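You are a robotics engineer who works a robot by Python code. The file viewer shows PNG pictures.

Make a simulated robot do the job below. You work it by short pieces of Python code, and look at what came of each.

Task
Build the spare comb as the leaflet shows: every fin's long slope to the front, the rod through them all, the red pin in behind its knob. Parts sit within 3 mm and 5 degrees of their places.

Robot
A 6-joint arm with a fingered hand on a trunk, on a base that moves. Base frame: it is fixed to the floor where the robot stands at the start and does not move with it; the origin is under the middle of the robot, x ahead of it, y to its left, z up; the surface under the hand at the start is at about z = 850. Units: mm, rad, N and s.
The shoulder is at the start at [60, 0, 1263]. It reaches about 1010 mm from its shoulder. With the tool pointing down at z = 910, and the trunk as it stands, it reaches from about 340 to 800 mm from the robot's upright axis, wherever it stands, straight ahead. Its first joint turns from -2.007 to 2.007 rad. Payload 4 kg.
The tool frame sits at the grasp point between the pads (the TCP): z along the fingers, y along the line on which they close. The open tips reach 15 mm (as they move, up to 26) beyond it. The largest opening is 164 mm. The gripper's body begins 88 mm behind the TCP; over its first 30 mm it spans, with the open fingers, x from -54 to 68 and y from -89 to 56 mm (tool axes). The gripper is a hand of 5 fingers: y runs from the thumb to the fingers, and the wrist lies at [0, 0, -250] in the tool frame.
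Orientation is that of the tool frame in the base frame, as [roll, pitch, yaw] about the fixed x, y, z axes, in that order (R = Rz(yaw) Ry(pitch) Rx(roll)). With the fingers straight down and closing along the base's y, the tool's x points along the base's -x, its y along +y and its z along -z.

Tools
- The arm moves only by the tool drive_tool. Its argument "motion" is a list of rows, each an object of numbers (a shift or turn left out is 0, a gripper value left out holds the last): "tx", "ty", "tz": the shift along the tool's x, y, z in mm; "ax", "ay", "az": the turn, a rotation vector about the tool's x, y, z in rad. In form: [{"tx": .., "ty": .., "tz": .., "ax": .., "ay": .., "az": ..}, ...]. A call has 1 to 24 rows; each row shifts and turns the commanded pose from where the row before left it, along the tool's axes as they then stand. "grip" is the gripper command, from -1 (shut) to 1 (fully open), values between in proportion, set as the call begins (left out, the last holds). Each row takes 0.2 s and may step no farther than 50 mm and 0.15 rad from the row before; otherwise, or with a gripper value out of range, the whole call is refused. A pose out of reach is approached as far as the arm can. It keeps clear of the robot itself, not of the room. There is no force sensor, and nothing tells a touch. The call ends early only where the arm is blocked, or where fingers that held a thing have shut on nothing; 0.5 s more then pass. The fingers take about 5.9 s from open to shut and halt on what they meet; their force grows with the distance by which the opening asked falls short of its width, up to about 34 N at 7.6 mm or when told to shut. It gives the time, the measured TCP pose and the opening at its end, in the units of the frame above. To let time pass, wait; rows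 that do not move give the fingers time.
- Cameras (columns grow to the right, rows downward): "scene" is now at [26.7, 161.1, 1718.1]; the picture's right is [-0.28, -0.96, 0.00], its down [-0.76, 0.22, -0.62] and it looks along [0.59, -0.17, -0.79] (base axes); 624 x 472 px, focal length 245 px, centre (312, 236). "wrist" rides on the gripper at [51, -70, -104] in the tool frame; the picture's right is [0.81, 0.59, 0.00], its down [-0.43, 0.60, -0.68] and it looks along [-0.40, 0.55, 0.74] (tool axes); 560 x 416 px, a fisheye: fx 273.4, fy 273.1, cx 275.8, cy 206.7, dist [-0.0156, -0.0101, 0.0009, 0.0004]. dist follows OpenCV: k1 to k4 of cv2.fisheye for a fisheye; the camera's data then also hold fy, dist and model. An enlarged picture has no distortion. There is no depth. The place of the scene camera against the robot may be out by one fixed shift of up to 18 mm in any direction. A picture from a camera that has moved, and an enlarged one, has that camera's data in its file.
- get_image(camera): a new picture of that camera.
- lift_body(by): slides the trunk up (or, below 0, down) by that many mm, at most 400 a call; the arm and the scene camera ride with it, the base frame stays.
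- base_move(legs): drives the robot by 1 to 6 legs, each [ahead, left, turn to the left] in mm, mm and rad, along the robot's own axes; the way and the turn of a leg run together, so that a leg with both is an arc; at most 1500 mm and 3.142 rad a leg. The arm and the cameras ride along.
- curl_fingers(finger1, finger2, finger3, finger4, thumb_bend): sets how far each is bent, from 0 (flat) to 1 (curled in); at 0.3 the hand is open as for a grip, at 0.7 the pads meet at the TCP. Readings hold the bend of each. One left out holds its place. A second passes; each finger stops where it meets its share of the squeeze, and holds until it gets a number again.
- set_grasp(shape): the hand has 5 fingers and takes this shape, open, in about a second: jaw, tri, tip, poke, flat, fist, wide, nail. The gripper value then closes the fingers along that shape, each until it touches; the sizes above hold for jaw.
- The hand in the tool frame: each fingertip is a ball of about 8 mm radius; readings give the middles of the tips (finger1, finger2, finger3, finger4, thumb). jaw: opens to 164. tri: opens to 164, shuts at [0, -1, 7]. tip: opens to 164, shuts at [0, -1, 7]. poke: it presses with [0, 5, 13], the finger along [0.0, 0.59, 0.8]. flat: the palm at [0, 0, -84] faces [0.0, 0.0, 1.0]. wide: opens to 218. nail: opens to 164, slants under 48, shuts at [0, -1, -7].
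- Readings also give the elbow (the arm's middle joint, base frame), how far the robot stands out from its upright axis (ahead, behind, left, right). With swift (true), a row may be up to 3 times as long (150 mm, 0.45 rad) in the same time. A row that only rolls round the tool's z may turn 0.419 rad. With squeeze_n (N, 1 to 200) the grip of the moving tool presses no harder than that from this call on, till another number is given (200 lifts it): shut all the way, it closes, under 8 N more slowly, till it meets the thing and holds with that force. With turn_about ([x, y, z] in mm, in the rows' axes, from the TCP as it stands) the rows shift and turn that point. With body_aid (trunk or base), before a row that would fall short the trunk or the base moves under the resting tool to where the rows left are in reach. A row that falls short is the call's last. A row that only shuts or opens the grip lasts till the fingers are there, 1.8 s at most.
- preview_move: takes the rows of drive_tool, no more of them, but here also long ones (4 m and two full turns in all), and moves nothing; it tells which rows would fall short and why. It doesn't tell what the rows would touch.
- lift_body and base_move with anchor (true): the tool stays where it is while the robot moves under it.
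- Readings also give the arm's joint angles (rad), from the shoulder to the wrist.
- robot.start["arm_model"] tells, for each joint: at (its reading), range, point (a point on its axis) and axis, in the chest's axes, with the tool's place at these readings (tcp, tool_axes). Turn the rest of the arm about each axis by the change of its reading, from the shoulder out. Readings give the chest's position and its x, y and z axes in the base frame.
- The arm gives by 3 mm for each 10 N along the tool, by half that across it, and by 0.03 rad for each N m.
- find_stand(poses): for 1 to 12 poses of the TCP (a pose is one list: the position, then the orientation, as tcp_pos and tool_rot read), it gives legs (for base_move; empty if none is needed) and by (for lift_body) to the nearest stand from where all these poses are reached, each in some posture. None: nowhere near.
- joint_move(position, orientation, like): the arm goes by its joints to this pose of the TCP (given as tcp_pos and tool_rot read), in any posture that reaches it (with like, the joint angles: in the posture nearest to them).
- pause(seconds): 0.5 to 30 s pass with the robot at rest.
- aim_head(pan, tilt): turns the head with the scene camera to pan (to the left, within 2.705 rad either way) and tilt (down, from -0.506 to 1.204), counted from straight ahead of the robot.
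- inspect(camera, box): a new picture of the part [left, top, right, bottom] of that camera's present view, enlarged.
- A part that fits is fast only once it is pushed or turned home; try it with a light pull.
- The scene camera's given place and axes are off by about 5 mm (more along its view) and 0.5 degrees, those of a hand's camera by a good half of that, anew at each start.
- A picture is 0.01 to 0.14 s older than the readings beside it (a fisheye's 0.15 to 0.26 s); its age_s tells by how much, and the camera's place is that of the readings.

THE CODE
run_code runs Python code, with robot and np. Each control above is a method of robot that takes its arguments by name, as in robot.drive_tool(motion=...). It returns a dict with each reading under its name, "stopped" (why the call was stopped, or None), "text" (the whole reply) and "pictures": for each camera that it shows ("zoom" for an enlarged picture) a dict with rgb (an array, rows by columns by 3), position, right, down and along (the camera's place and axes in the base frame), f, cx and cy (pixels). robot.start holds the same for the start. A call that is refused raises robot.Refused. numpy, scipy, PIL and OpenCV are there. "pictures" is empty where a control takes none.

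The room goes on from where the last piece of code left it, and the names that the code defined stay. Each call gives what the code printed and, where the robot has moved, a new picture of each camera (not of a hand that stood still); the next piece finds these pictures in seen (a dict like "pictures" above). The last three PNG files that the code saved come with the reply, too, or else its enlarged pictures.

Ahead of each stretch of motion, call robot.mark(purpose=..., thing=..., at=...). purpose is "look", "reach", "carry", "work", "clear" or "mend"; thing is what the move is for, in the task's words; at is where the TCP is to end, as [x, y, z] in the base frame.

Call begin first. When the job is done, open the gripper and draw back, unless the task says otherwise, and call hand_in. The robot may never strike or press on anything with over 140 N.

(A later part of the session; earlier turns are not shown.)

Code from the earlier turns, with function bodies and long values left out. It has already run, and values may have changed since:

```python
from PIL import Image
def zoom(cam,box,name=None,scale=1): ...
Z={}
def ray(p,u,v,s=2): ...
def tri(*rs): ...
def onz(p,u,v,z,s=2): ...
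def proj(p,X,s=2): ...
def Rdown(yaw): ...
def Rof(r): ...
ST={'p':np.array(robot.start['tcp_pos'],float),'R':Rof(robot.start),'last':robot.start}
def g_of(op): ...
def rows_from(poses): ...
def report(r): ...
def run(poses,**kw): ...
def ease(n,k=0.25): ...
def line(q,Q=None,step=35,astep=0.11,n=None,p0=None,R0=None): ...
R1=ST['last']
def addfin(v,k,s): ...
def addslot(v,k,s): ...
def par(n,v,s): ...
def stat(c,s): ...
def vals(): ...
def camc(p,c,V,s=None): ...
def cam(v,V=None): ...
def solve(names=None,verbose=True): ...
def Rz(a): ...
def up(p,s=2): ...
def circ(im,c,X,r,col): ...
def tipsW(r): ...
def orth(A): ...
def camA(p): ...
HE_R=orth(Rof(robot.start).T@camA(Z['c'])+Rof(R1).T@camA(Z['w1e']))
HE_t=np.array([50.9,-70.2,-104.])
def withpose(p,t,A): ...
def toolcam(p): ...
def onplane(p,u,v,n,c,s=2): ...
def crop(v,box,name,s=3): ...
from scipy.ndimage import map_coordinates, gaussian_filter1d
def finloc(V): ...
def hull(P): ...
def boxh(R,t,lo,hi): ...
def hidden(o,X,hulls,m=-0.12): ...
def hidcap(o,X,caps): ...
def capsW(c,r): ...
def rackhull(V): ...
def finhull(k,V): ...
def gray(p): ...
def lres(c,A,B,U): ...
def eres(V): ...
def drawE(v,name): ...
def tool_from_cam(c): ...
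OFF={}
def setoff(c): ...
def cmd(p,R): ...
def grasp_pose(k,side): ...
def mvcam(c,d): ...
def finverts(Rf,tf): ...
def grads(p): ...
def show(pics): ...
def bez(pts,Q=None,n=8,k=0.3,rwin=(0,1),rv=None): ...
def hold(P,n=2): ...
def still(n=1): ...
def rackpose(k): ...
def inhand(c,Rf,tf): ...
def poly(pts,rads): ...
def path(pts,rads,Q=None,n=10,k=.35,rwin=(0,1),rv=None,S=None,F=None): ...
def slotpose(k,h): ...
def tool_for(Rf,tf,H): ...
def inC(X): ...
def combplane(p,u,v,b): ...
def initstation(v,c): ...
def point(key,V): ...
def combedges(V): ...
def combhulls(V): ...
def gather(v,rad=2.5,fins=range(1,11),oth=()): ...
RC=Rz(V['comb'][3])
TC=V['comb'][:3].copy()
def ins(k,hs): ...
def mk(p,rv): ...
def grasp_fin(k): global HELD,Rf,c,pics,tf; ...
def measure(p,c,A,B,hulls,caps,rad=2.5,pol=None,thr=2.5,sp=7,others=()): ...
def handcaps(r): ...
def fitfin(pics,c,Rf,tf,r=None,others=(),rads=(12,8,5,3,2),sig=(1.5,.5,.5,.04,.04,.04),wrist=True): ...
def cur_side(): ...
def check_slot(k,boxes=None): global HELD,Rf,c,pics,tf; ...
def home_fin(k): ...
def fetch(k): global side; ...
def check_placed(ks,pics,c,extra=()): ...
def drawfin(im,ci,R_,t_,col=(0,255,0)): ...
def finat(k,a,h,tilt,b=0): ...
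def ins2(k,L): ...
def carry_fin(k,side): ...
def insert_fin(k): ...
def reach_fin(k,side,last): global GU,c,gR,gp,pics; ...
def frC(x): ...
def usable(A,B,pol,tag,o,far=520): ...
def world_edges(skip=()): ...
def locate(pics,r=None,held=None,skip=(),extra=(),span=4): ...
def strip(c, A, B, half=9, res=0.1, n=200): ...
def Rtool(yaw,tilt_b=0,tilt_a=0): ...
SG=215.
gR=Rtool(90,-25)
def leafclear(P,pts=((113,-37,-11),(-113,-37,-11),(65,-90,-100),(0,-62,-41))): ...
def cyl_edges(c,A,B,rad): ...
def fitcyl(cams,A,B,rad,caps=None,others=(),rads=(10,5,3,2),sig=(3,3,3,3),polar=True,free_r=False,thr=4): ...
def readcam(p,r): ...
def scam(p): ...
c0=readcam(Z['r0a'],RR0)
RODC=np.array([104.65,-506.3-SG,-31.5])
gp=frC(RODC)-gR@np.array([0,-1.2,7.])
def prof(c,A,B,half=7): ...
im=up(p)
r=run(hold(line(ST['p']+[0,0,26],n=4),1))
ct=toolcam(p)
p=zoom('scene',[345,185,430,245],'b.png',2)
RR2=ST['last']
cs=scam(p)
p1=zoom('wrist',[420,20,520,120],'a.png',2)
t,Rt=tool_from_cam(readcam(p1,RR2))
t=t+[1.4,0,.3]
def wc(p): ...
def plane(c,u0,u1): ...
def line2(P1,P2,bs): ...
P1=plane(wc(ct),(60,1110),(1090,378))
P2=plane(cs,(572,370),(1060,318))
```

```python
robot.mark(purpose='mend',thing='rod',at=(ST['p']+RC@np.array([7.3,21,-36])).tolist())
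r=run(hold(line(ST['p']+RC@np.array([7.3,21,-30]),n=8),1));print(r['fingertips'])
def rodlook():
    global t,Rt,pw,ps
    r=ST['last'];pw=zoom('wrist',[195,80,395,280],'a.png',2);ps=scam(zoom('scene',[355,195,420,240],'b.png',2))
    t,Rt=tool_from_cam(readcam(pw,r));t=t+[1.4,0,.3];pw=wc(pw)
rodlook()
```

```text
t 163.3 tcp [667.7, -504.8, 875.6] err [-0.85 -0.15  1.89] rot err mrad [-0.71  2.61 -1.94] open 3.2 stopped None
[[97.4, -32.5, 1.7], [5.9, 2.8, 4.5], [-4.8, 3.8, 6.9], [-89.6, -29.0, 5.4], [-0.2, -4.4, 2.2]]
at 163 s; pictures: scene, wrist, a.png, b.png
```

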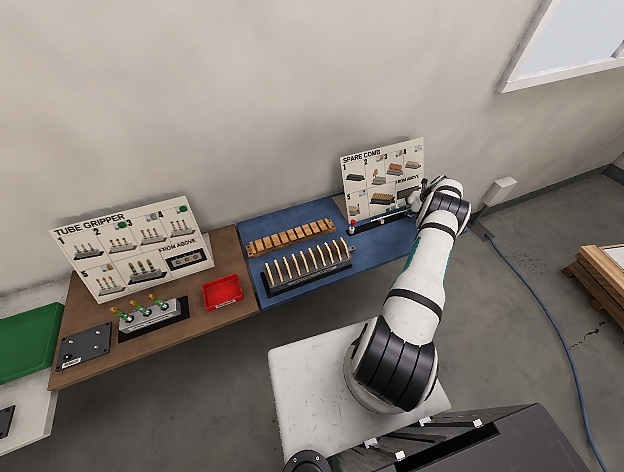

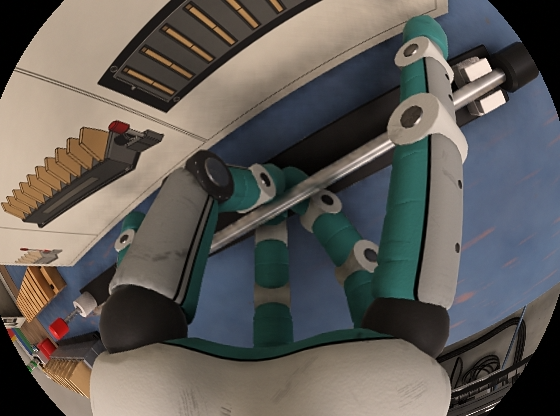

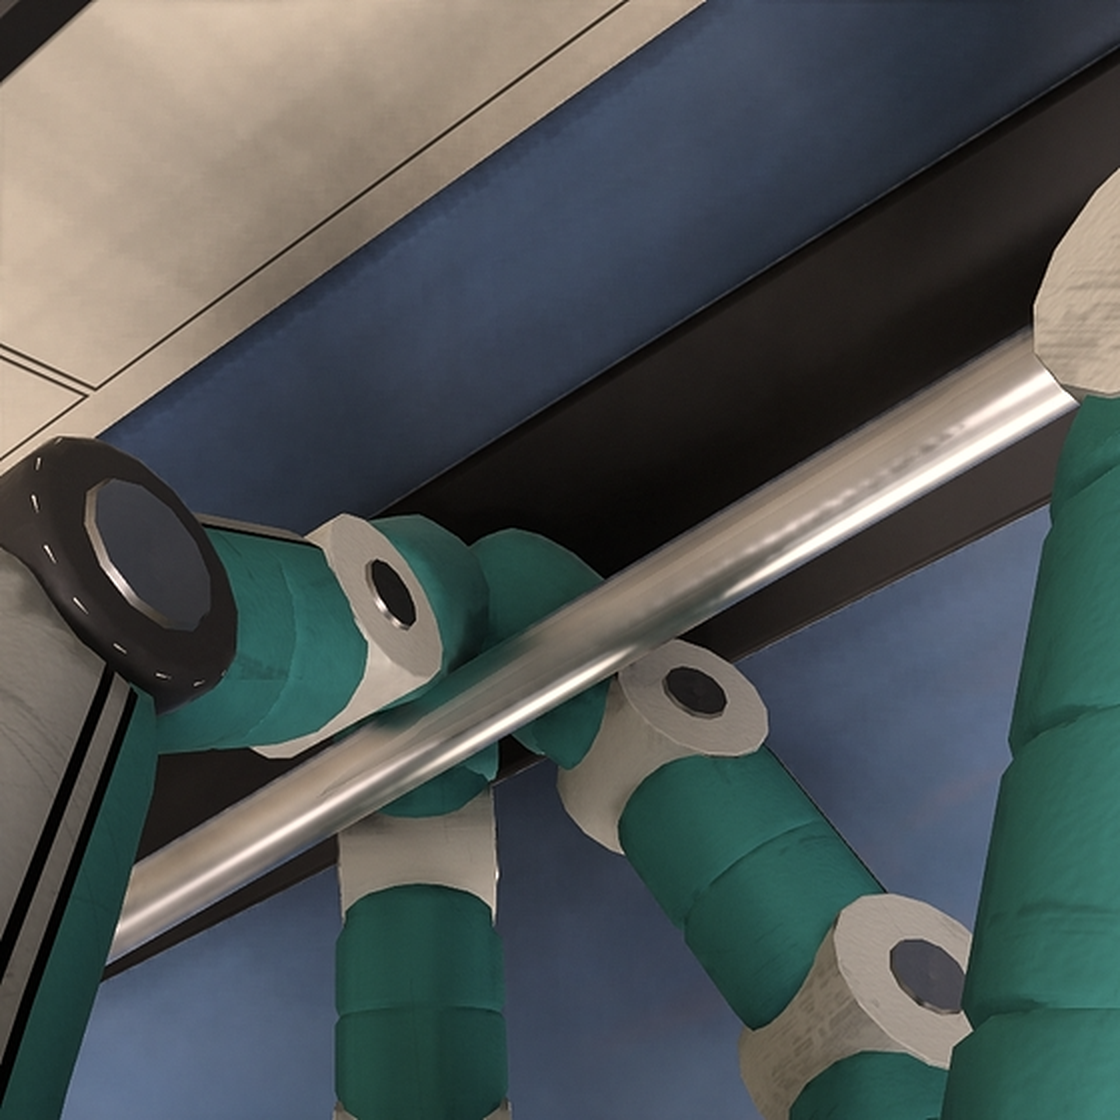

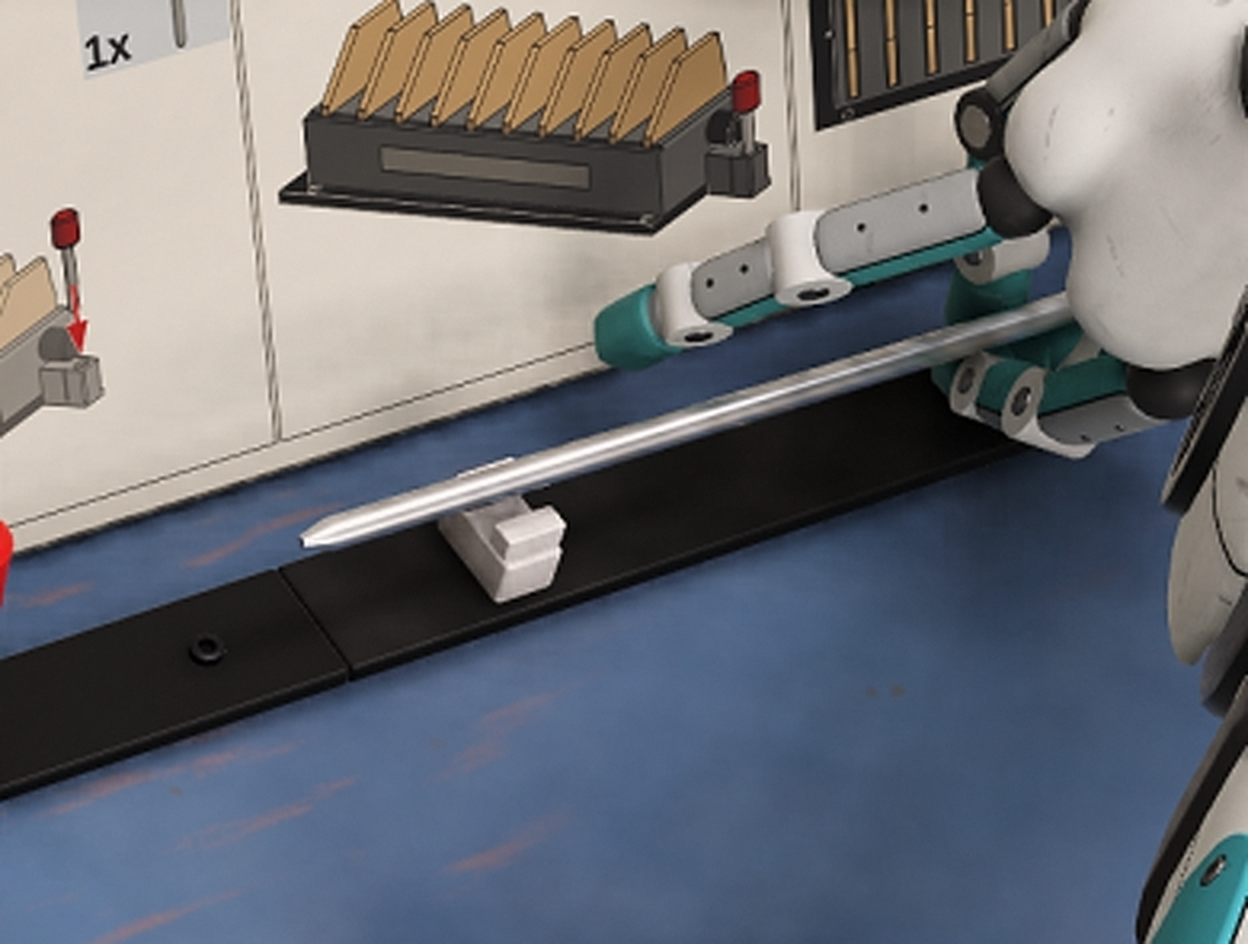

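```python
P1=plane(pw,(130,911),(1040,367));P2=plane(ps,(303,541),(1060,309))
for X in line2(P1,P2,[-555,-700,-815]): print(X,Rt.T@(frC(X)-t))
print('tip',inC(onplane(ps,303,541,*P1)))
print([inC(t+Rt@np.array(x)) for x in ST['last']['fingertips']])
p=zoom('wrist',[440,30,545,135],'a.png',2);Z['rest']=wc(p)
```

```text
[  98.97 -555.    -12.08] [-147.15    1.32  -19.05]
[ 102.94 -700.    -23.25] [-2.22  2.45 -6.46]
[ 106.09 -815.    -32.11] [112.73   3.34   3.53]
tip [  97.22 -491.12   -7.16]
[array([ 137.83, -799.66,  -15.35]), array([ 107.24, -708.18,  -33.28]), array([ 107.38, -697.49,  -35.94]), array([ 136.66, -612.68,  -21.11]), array([ 112.81, -702.07,  -28.18])]
at 163 s; pictures: a.png
```

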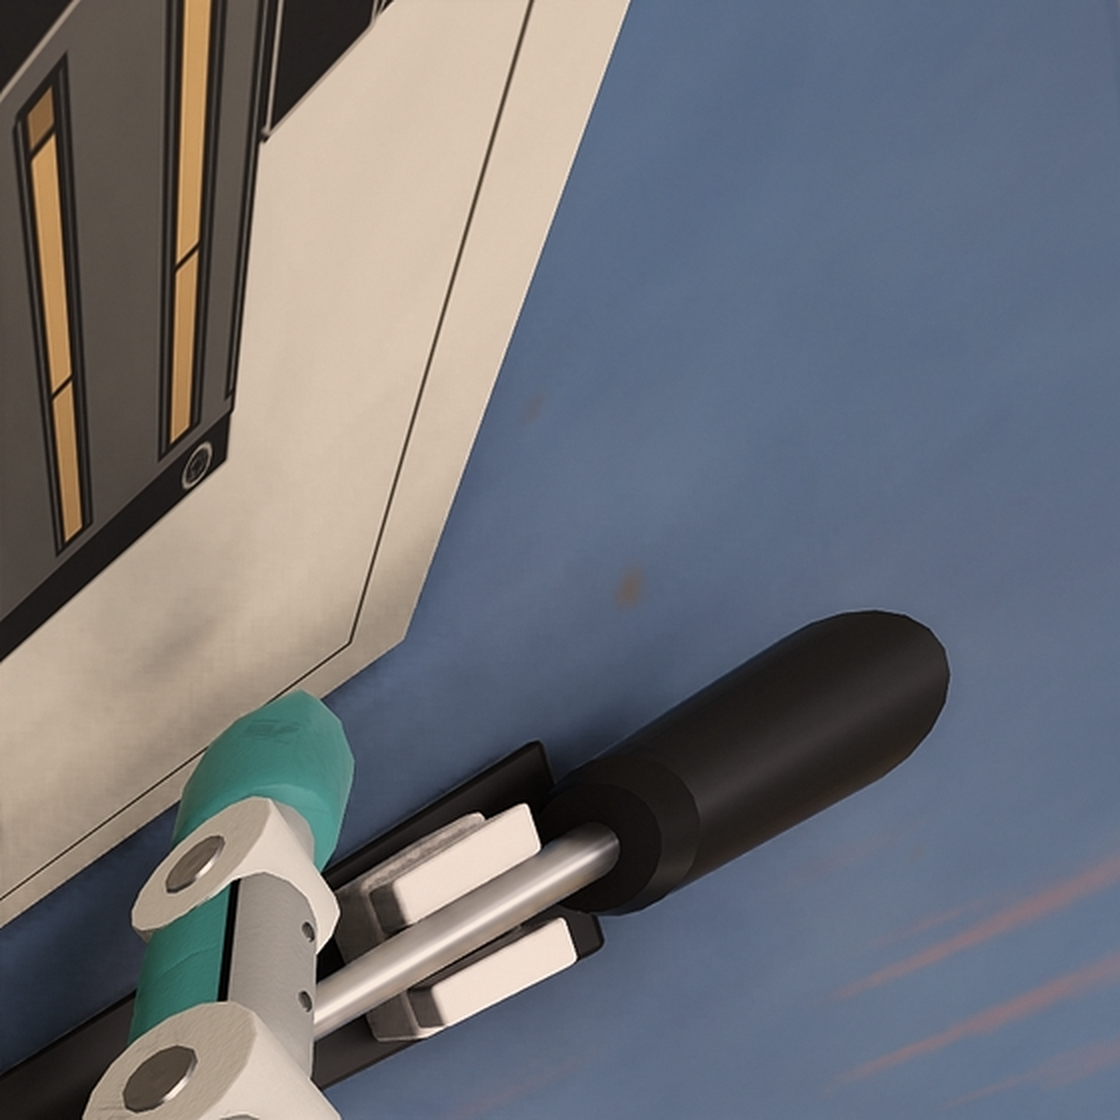

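```python
p0=ST['p'].copy()
r=run(hold([(p0+RC@np.array(d),ST['R']) for d in [(1.5,0,-1),(2.6,0,-3),(2.6,0,-5),(2.6,0,-6.5)]],1))
rodlook()
for b0,b1 in [(-590,-640),(-510,-535)]: print(prof(ps,frC([104.65,b0,-31.5]),frC([104.65,b1,-31.5]),9)[0])
for b0,b1 in [(-735,-760),(-660,-672)]: print(prof(pw,frC([104.65,b0,-30.5]),frC([104.65,b1,-30.5]),9)[0])
```

```text
t 164.4 tcp [669.8, -504.0, 872.9] err [-1.34  0.36  5.69] rot err mrad [-0.49  0.62 -1.92] open 2.9 stopped None
[(2.25, 51), (3.7, 63), (5.05, -33), (6.15, 81), (7.8, -67)]
[(3.5, 62), (6.15, 134), (7.45, -62), (8.6, 59)]
[(-3.45, 242), (-2.75, 258), (-1.85, -117), (-1.2, -126), (-0.15, 46), (0.45, -52), (2.9, -43), (3.55, -28), (4.4, -104), (4.7, -157)]
[(-4.65, -33), (-4.3, 317), (-3.95, -61), (-3.7, 29), (-1.65, 106), (-0.95, -108), (3.05, 25), (3.7, -85), (4.15, -210), (4.5, 29)]
at 164 s; pictures: scene, wrist, a.png, b.png
```

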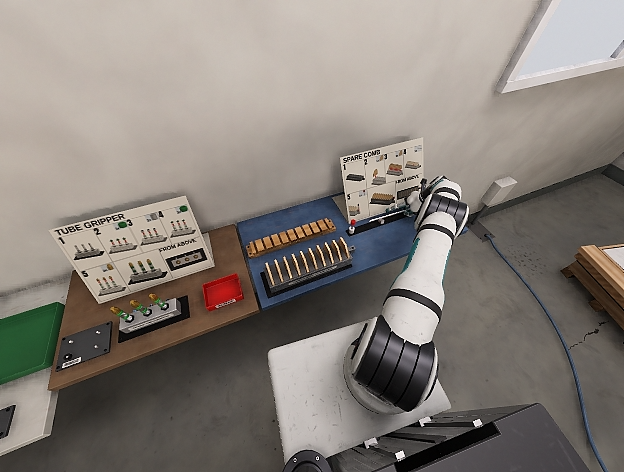

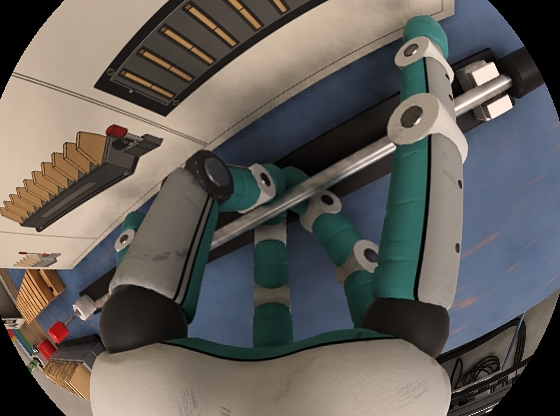

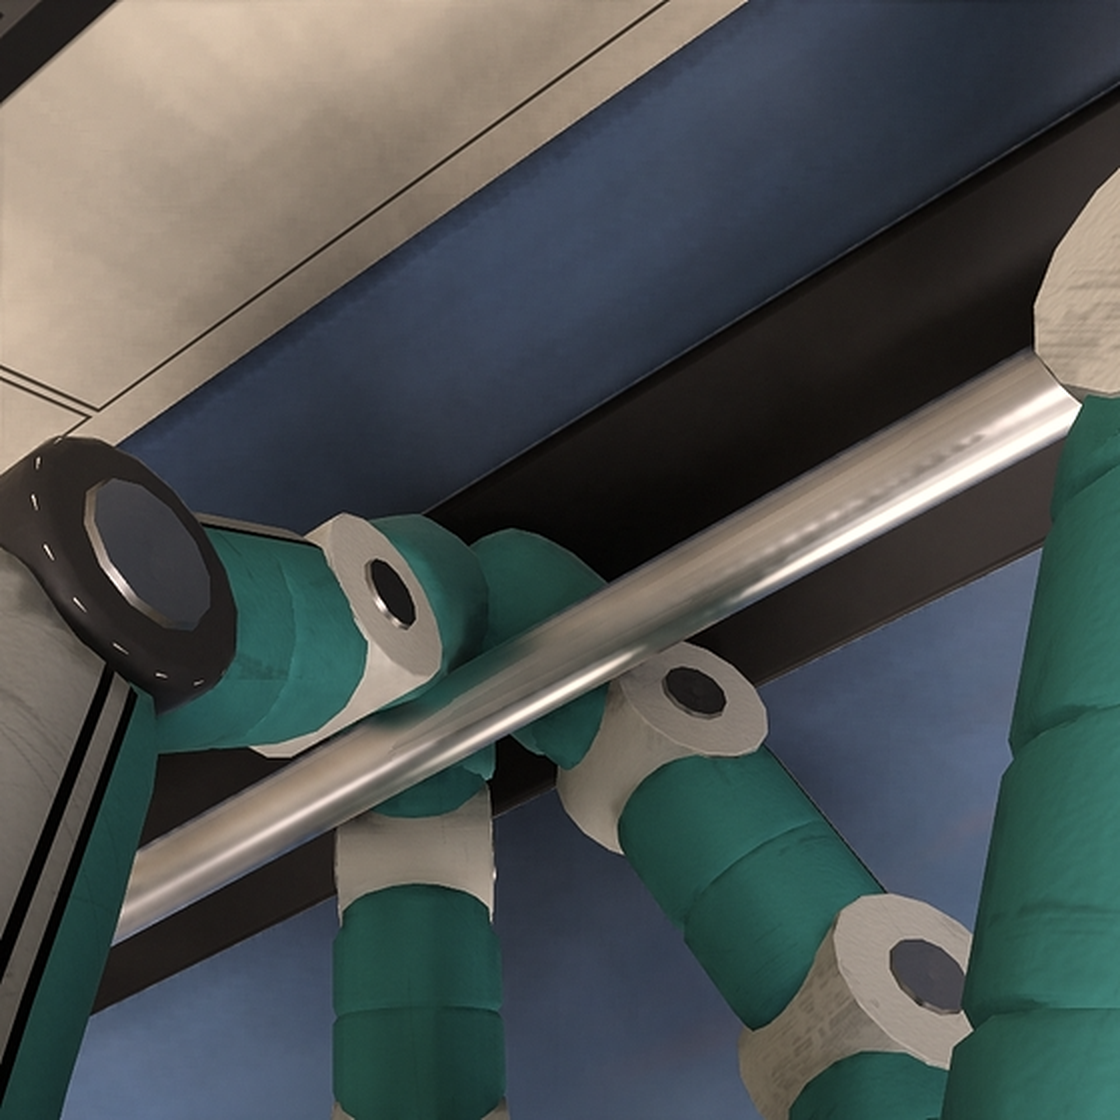

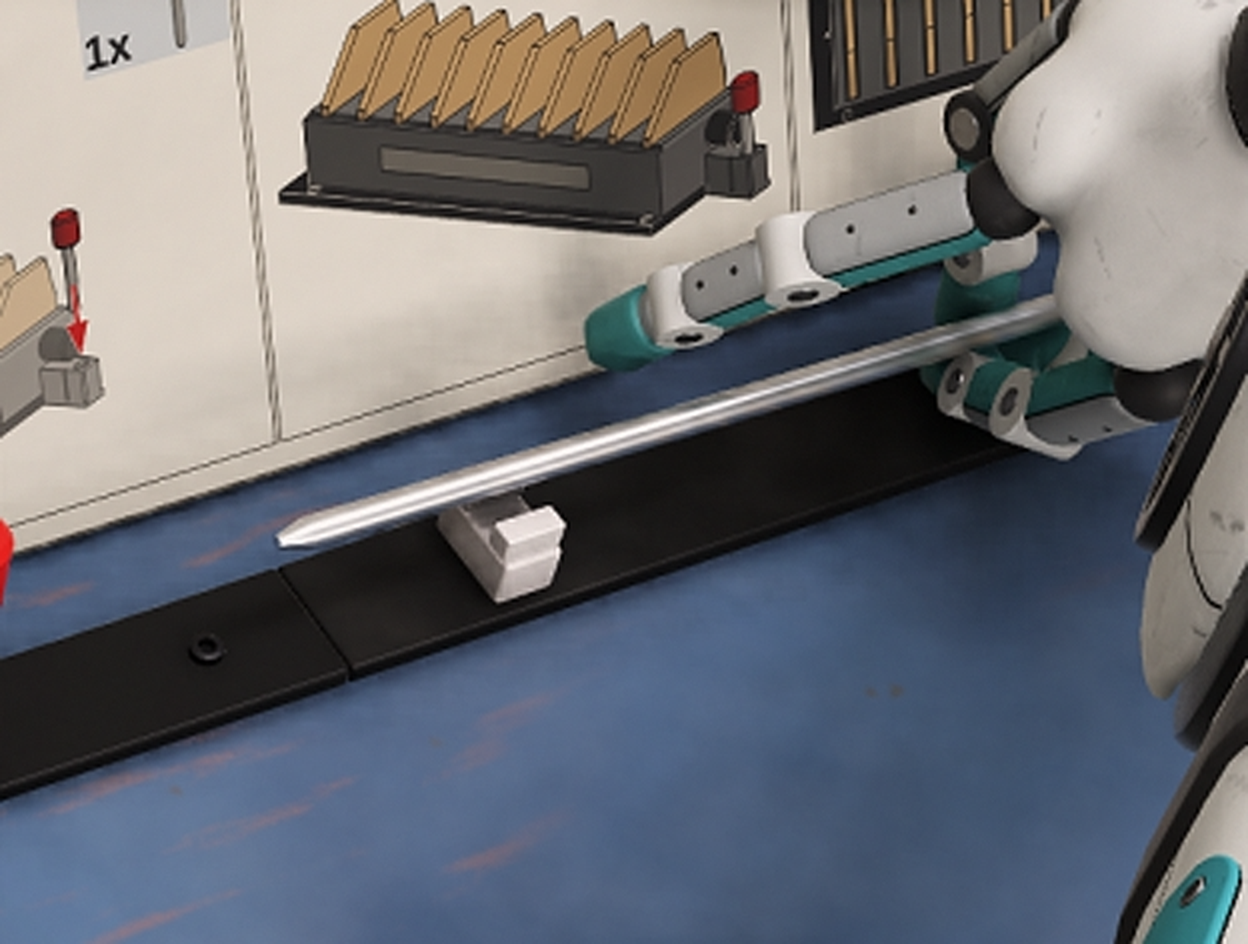

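```python
r=run(line(ST['p']+RC@np.array([-1.8,0,4.2]),n=2))
r=run(still(2),grip=g_of(20));print(r['fingertips'])
rodlook()
for b0,b1 in [(-590,-640),(-510,-535)]: print(prof(ps,frC([104.65,b0,-31.5]),frC([104.65,b1,-31.5]),9)[0])
for b0,b1 in [(-735,-760),(-660,-672)]: print(prof(pw,frC([104.65,b0,-31.5]),frC([104.65,b1,-31.5]),9)[0])
```

```text
t 165.1 tcp [667.9, -505.1, 873.2] err [-1.45 -0.54  1.79] rot err mrad [-0.71  2.61 -1.94] open 2.9 stopped None
t 166.6 tcp [669.0, -505.5, 875.4] err [-0.35 -0.94  3.99] rot err mrad [-1.49  0.51 -0.92] open 23.7 stopped None
[[108.2, -34.9, -6.8], [9.7, 15.1, 4.5], [-10.2, 15.6, 4.8], [-113.1, -37.4, -11.0], [-0.1, -18.7, 6.0]]
[(-3.5, 65), (-1.95, 112), (-0.7, -77), (0.55, 122), (1.85, -109), (4.2, -75)]
[(-3.5, 72), (-1.95, 153), (-0.75, -73), (0.45, 62), (2.2, -81), (4.25, -82)]
[(-2.2, -25), (-1.9, 280), (-1.2, 202), (-0.35, -144), (0.0, 27), (0.4, -108), (1.45, 41), (1.9, -36), (4.15, -43), (5.0, -30), (5.25, 28), (5.75, -111), (6.1, -157)]
[(-2.25, -37), (-1.9, 294), (-1.55, -45), (-1.3, 29), (0.55, 60), (1.3, -55), (4.9, 26), (5.55, -117), (6.1, -166)]
at 167 s; pictures: scene, wrist, a.png, b.png
```

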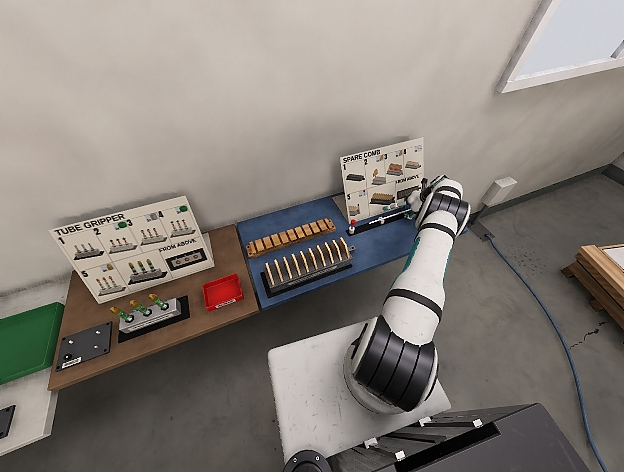

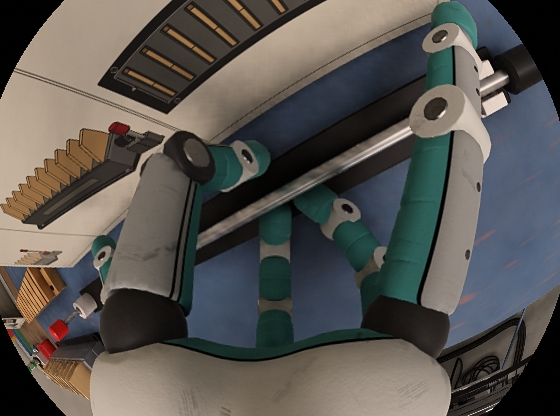

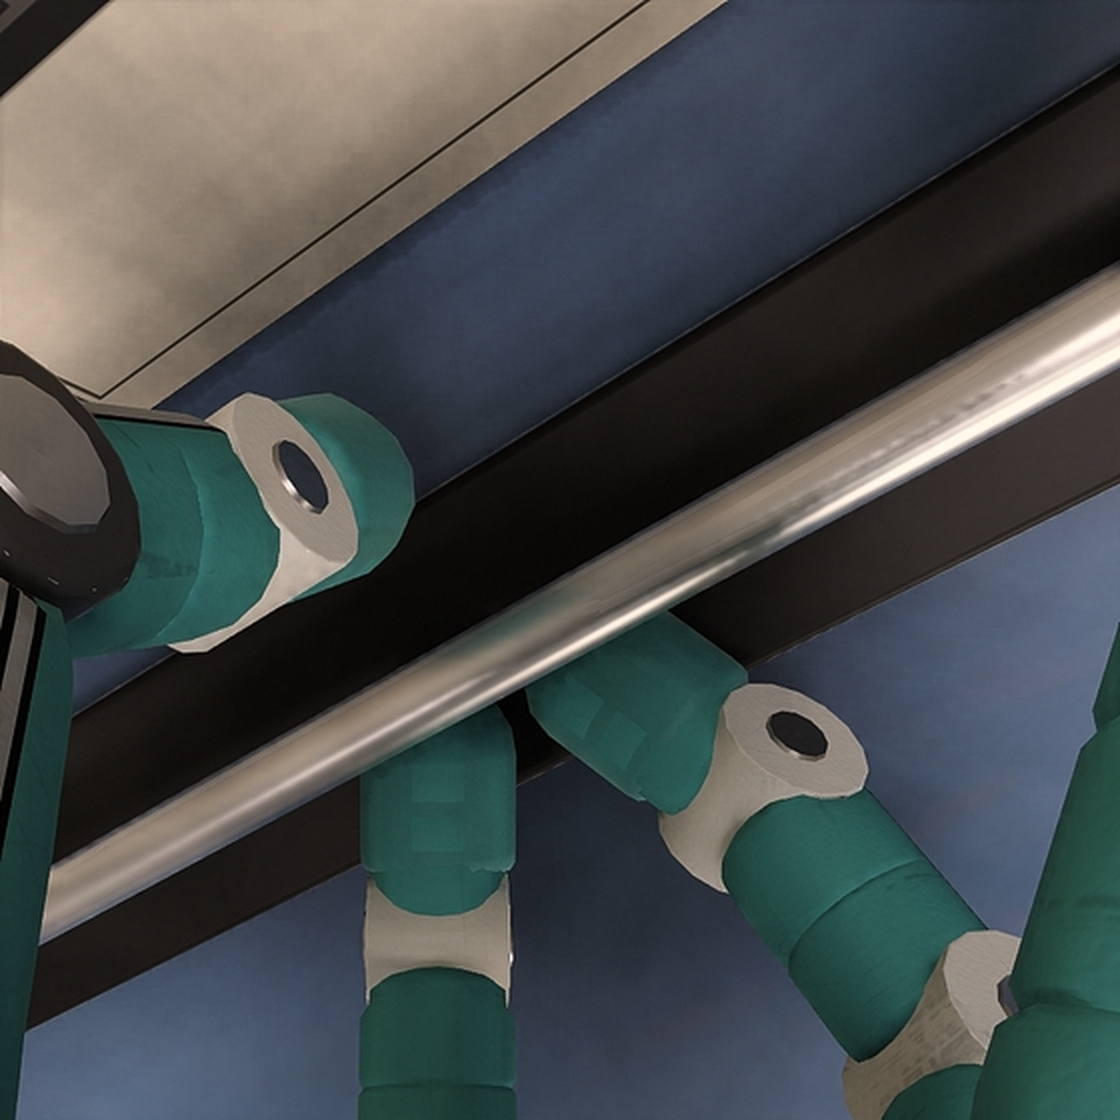

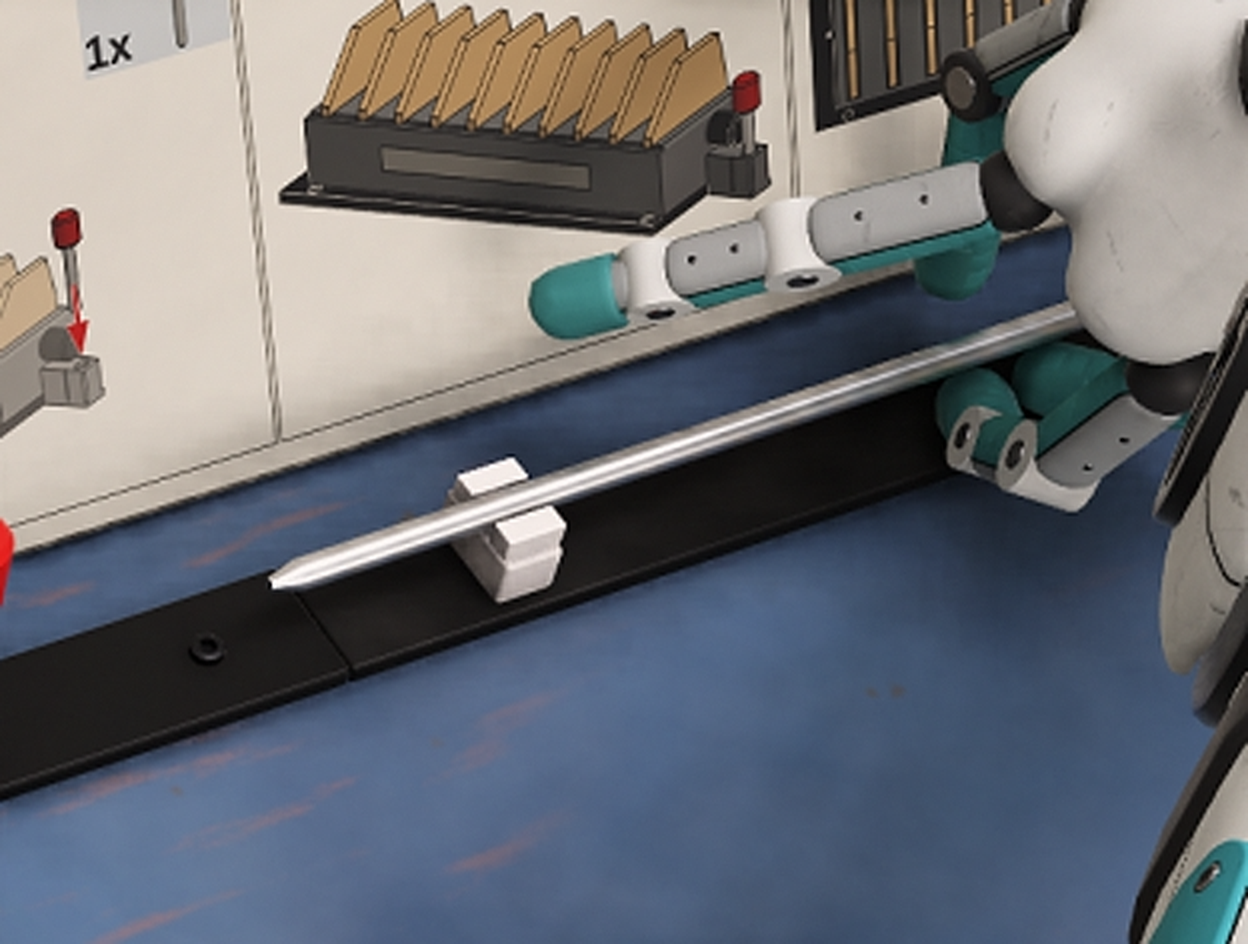

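```python
ce=toolcam(Z['w1e']);ft=np.array(R1['fingertips'])
def ext(c,uv,X):
    o,d=ray(c,*uv);n=np.cross(d,[1,0,0]);n/=np.linalg.norm(n);h=n@(o-X)
    return (n*np.sign(h)).round(2),round(abs(h),2)
for nm,uv,i in [('th in',(405,462),4),('th in',(355,510),4),('th out',(290,181),4),('f2',(660,522),1),('f2',(700,500),1),('f3',(405,662),2),('f3',(360,690),2)]: print(nm,ext(ce,uv,ft[i]))
print('tip b',inC(onz(ps,272,584,TC[2]-31.5)))
im=up(Z['w1e'])
for X in ft[[1,2,4]]: circ(im,ce,X,8,(255,255,0))
im=np.clip((im/255.)**.7*255,0,255).astype(np.uint8);Image.fromarray(im).save('a.png')
p=zoom('wrist',[285,175,365,235]);im=up(p);Image.fromarray(np.clip((im/255.)**.7*255,0,255).astype(np.uint8)).save('b.png')
p=zoom('scene',[380,200,412,224]);cs=scam(p);im=up(p)
for X in tipsW(ST['last']): circ(im,cs,X,8,(255,0,0))
Image.fromarray(im).save('c.png')
```

```text
th in (array([ 0.  ,  0.87, -0.49]), np.float64(7.26))
th in (array([ 0.  ,  0.87, -0.49]), np.float64(8.08))
th out (array([-0.  , -0.93,  0.37]), np.float64(8.26))
f2 (array([-0.  , -0.83,  0.55]), np.float64(8.76))
f2 (array([-0.  , -0.83,  0.55]), np.float64(8.74))
f3 (array([-0.  , -0.83,  0.55]), np.float64(8.7))
f3 (array([-0.  , -0.83,  0.55]), np.float64(8.56))
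tip b [ 105.07 -492.43  -31.5 ]
at 167 s; pictures: a.png, b.png, c.png
```

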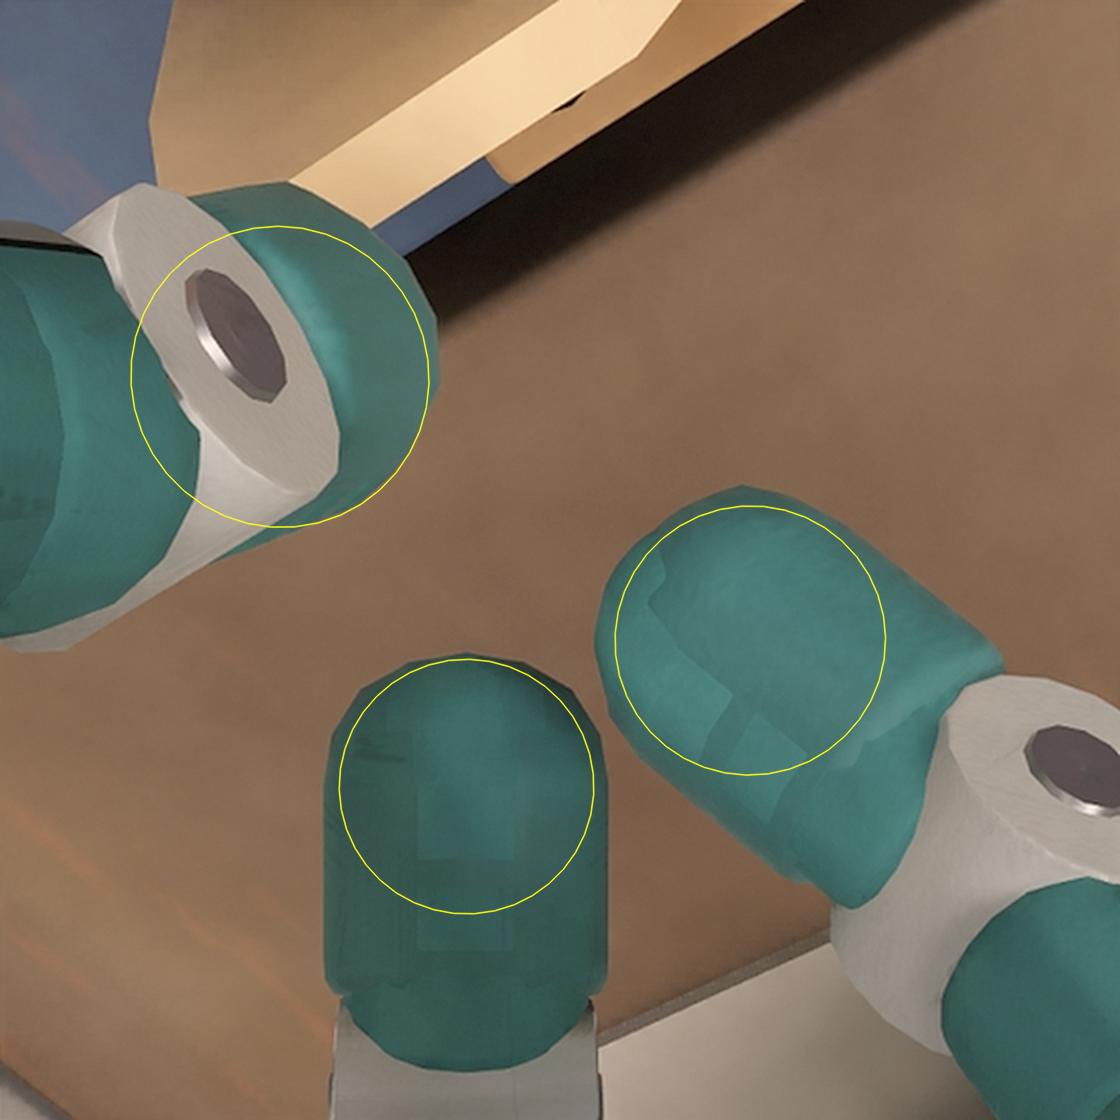

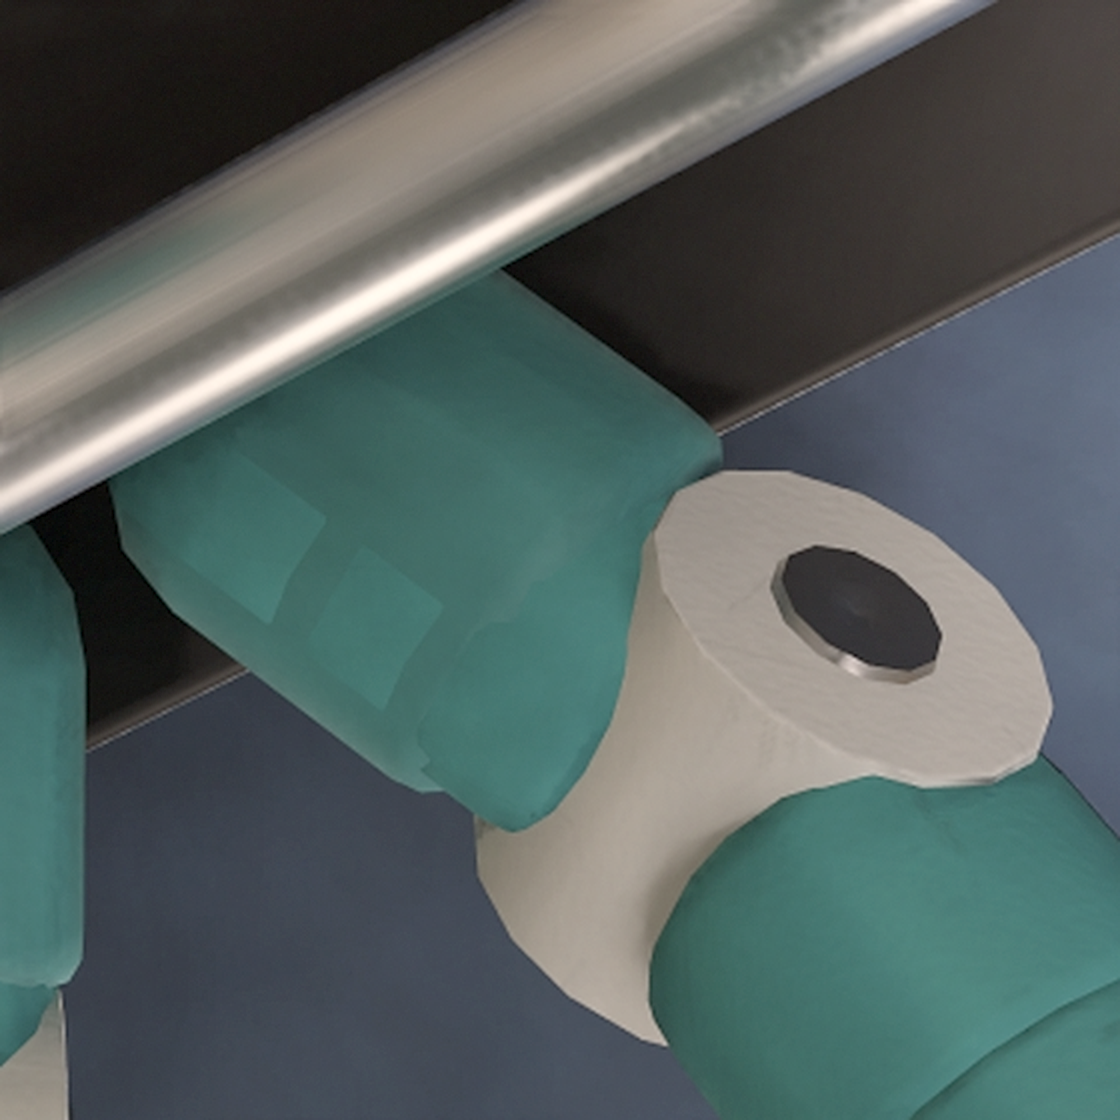

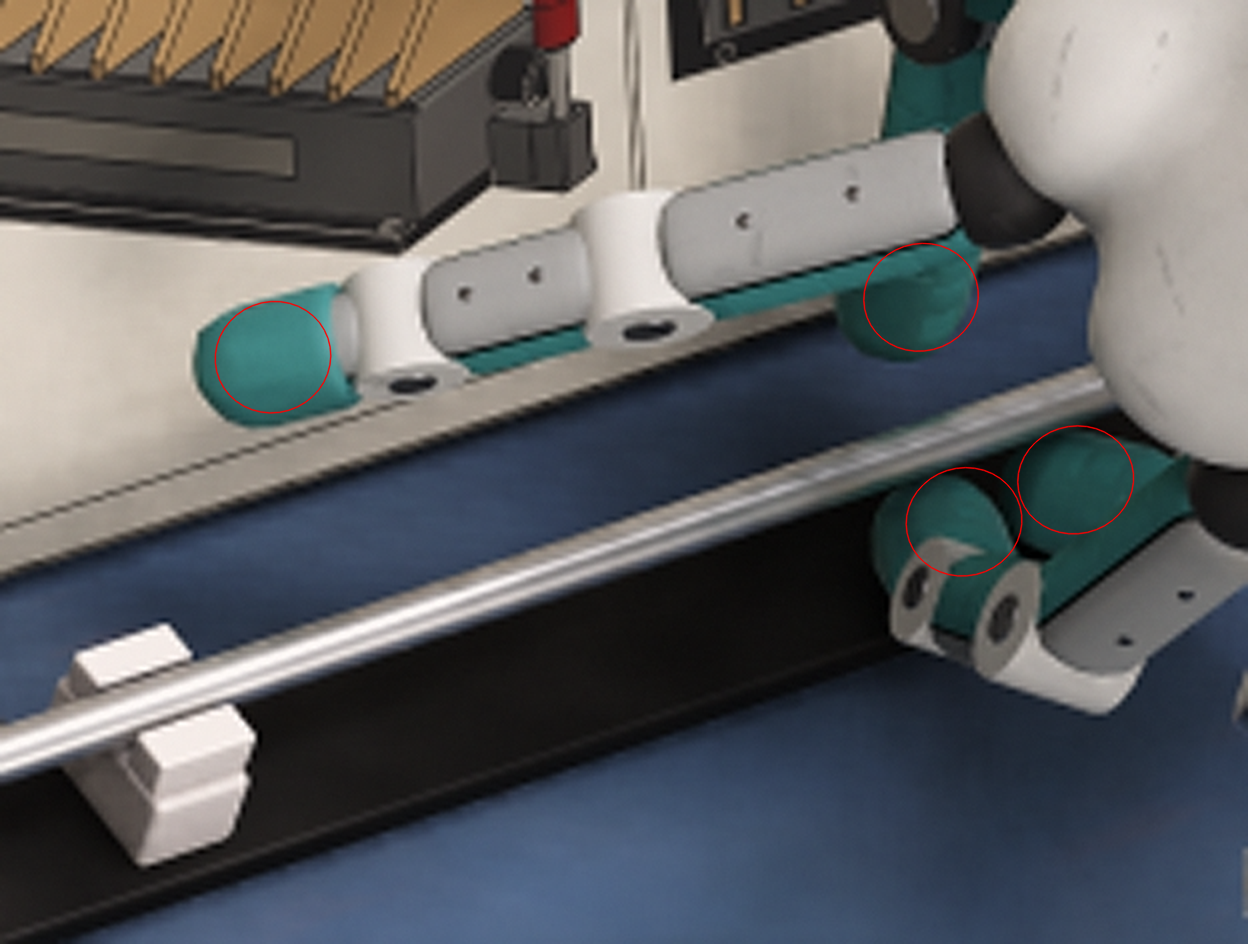

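```python
q=np.array([663.6,-526.32,877.71])+ST['R']@np.array([9,-1.8,-1.7])
robot.mark(purpose='mend',thing='rod',at=q.tolist())
p0=ST['p'].copy();m=p0+(q-p0)*.1;m[2]=q[2]-2
r=run(hold([(m,ST['R'])]+line(q,n=3,p0=m),1));print(r['fingertips'])
def rodinhand(name=None):
    p=zoom('wrist',[195,80,395,280],name,2);ct=toolcam(p);out=[]
    for x0,x1 in [(-48,-38),(22,32),(45,55)]:
        pk=prof(ct,[x0,-1.2,7],[x1,-1.2,7],9)[0];print((x0+x1)/2,pk)
rodinhand('a.png')
p=zoom('scene',[385,195,425,225],'b.png',2)
```

```text
t 168.0 tcp [664.5, -533.3, 880.5] err [-0.98  1.85  0.43] rot err mrad [0.06 4.71 0.05] open 20.9 stopped None
[[108.2, -34.9, -6.8], [10.8, 15.0, 7.2], [-10.3, 14.5, 6.5], [-113.1, -37.4, -11.0], [-0.1, -18.7, 6.0]]
-43.0 [(-3.5, -44), (-3.15, 325), (-2.8, -46), (-2.45, 30), (-1.35, 26), (-0.6, 54), (0.15, -54), (3.95, -49), (4.7, -249), (5.05, 33)]
27.0 [(-3.4, -25), (-3.1, 231), (-2.55, 101), (-2.2, 225), (-1.55, -230), (-0.85, -78), (-0.15, 104), (0.65, -56), (1.0, -43), (2.55, -31), (3.5, -29), (3.75, 27), (4.3, -118), (4.75, -214), (5.0, 25)]
50.0 [(-3.35, -29), (-3.1, 354), (-2.6, 205), (-2.35, 237), (-1.35, -123), (-0.75, -160), (0.0, 126), (0.8, -165), (2.9, -81), (3.6, -35), (3.85, 32), (4.35, -138), (4.75, -218)]
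at 168 s; pictures: scene, wrist, a.png, b.png
```

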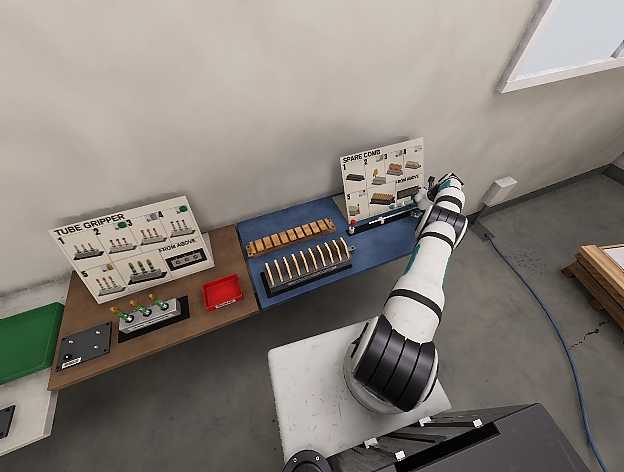

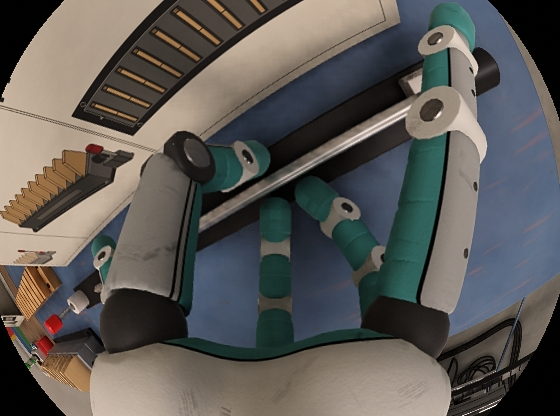

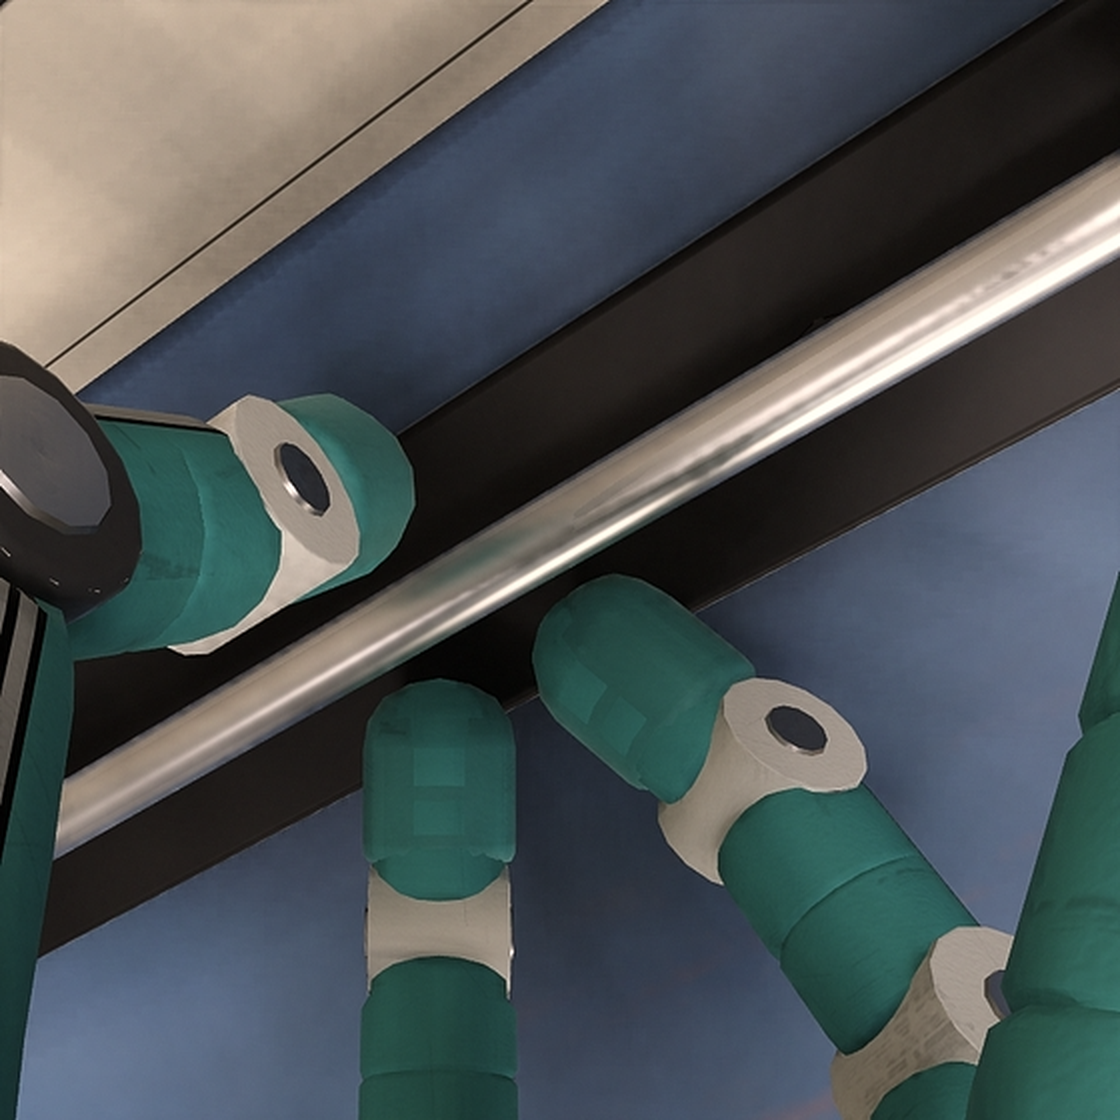

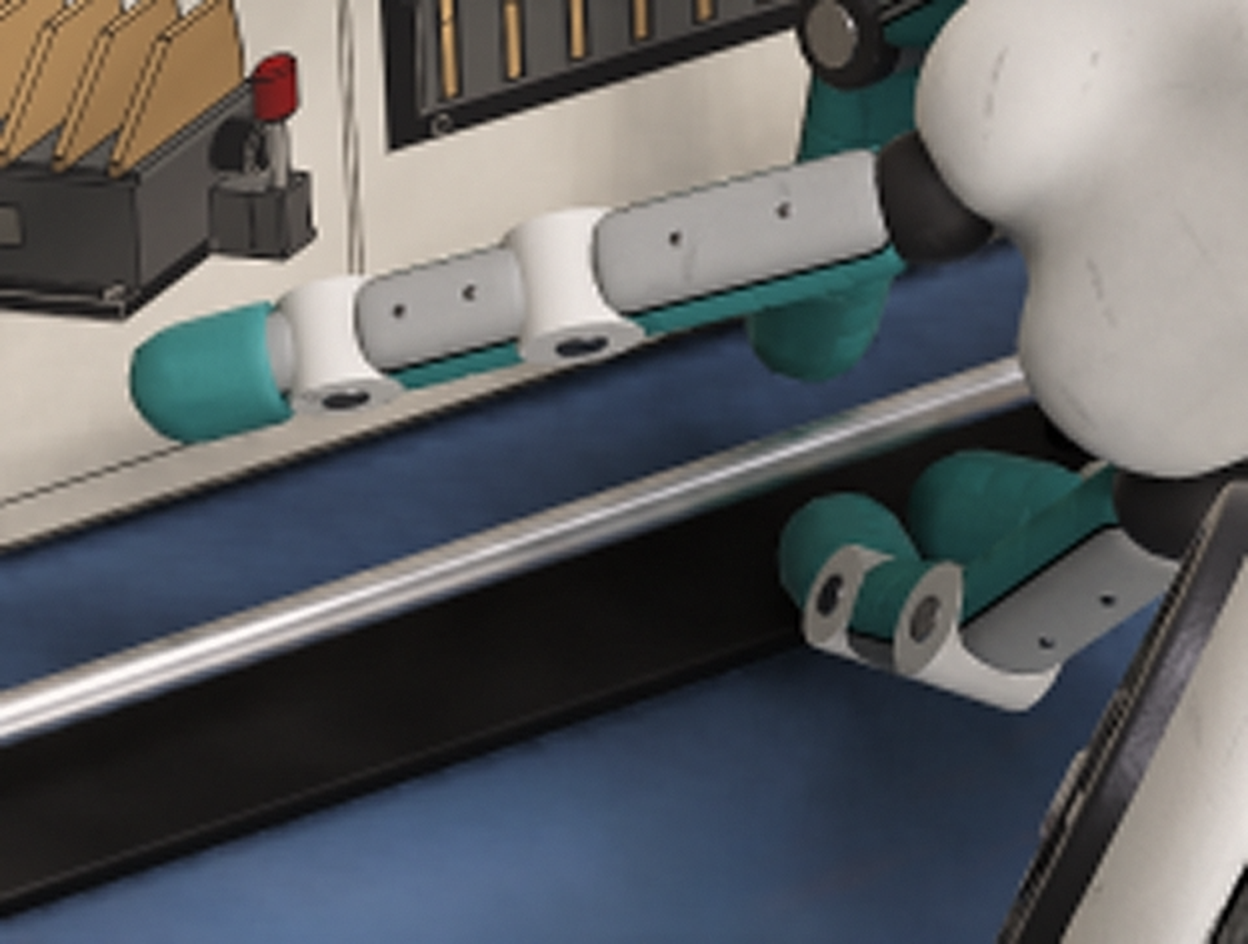

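```python
r=run(still(1),grip=-1,squeeze_n=6);print(r['fingertips'],r['bend'])
rodinhand('a.png')
p=zoom('scene',[360,195,425,240],'b.png',2)
```

```text
t 169.5 tcp [664.5, -533.4, 880.1] err [-0.98  1.75  0.03] rot err mrad [0.06 4.71 0.05] open 5.9 stopped None
[[102.3, -33.9, -2.2], [5.6, 8.9, 5.9], [-6.9, 8.7, 7.3], [-103.9, -33.3, -2.8], [-0.1, -10.8, 5.9]] [0.15, 0.68, 0.68, 0.13, 0.68]
-43.0 [(-3.5, -45), (-3.15, 335), (-2.8, -40), (-1.75, -26), (-0.65, 36), (0.15, -50), (3.95, -25), (4.6, -51)]
27.0 [(-3.35, -29), (-3.05, 305), (-2.55, 66), (-2.15, 159), (-1.5, -169), (-0.8, -46), (-0.25, 130), (0.7, -65), (1.05, -46), (2.6, -32), (3.55, -27), (3.8, 28), (4.4, -119), (4.75, -224), (5.05, 26)]
50.0 [(-3.3, -34), (-3.0, 354), (-2.7, 201), (-2.3, 225), (-1.25, -86), (-0.65, -169), (0.05, 127), (0.85, -168), (3.0, -82), (3.7, -35), (3.9, 30), (4.15, -26), (4.45, -141), (4.8, -219)]
at 169 s; pictures: scene, wrist, a.png, b.png
```

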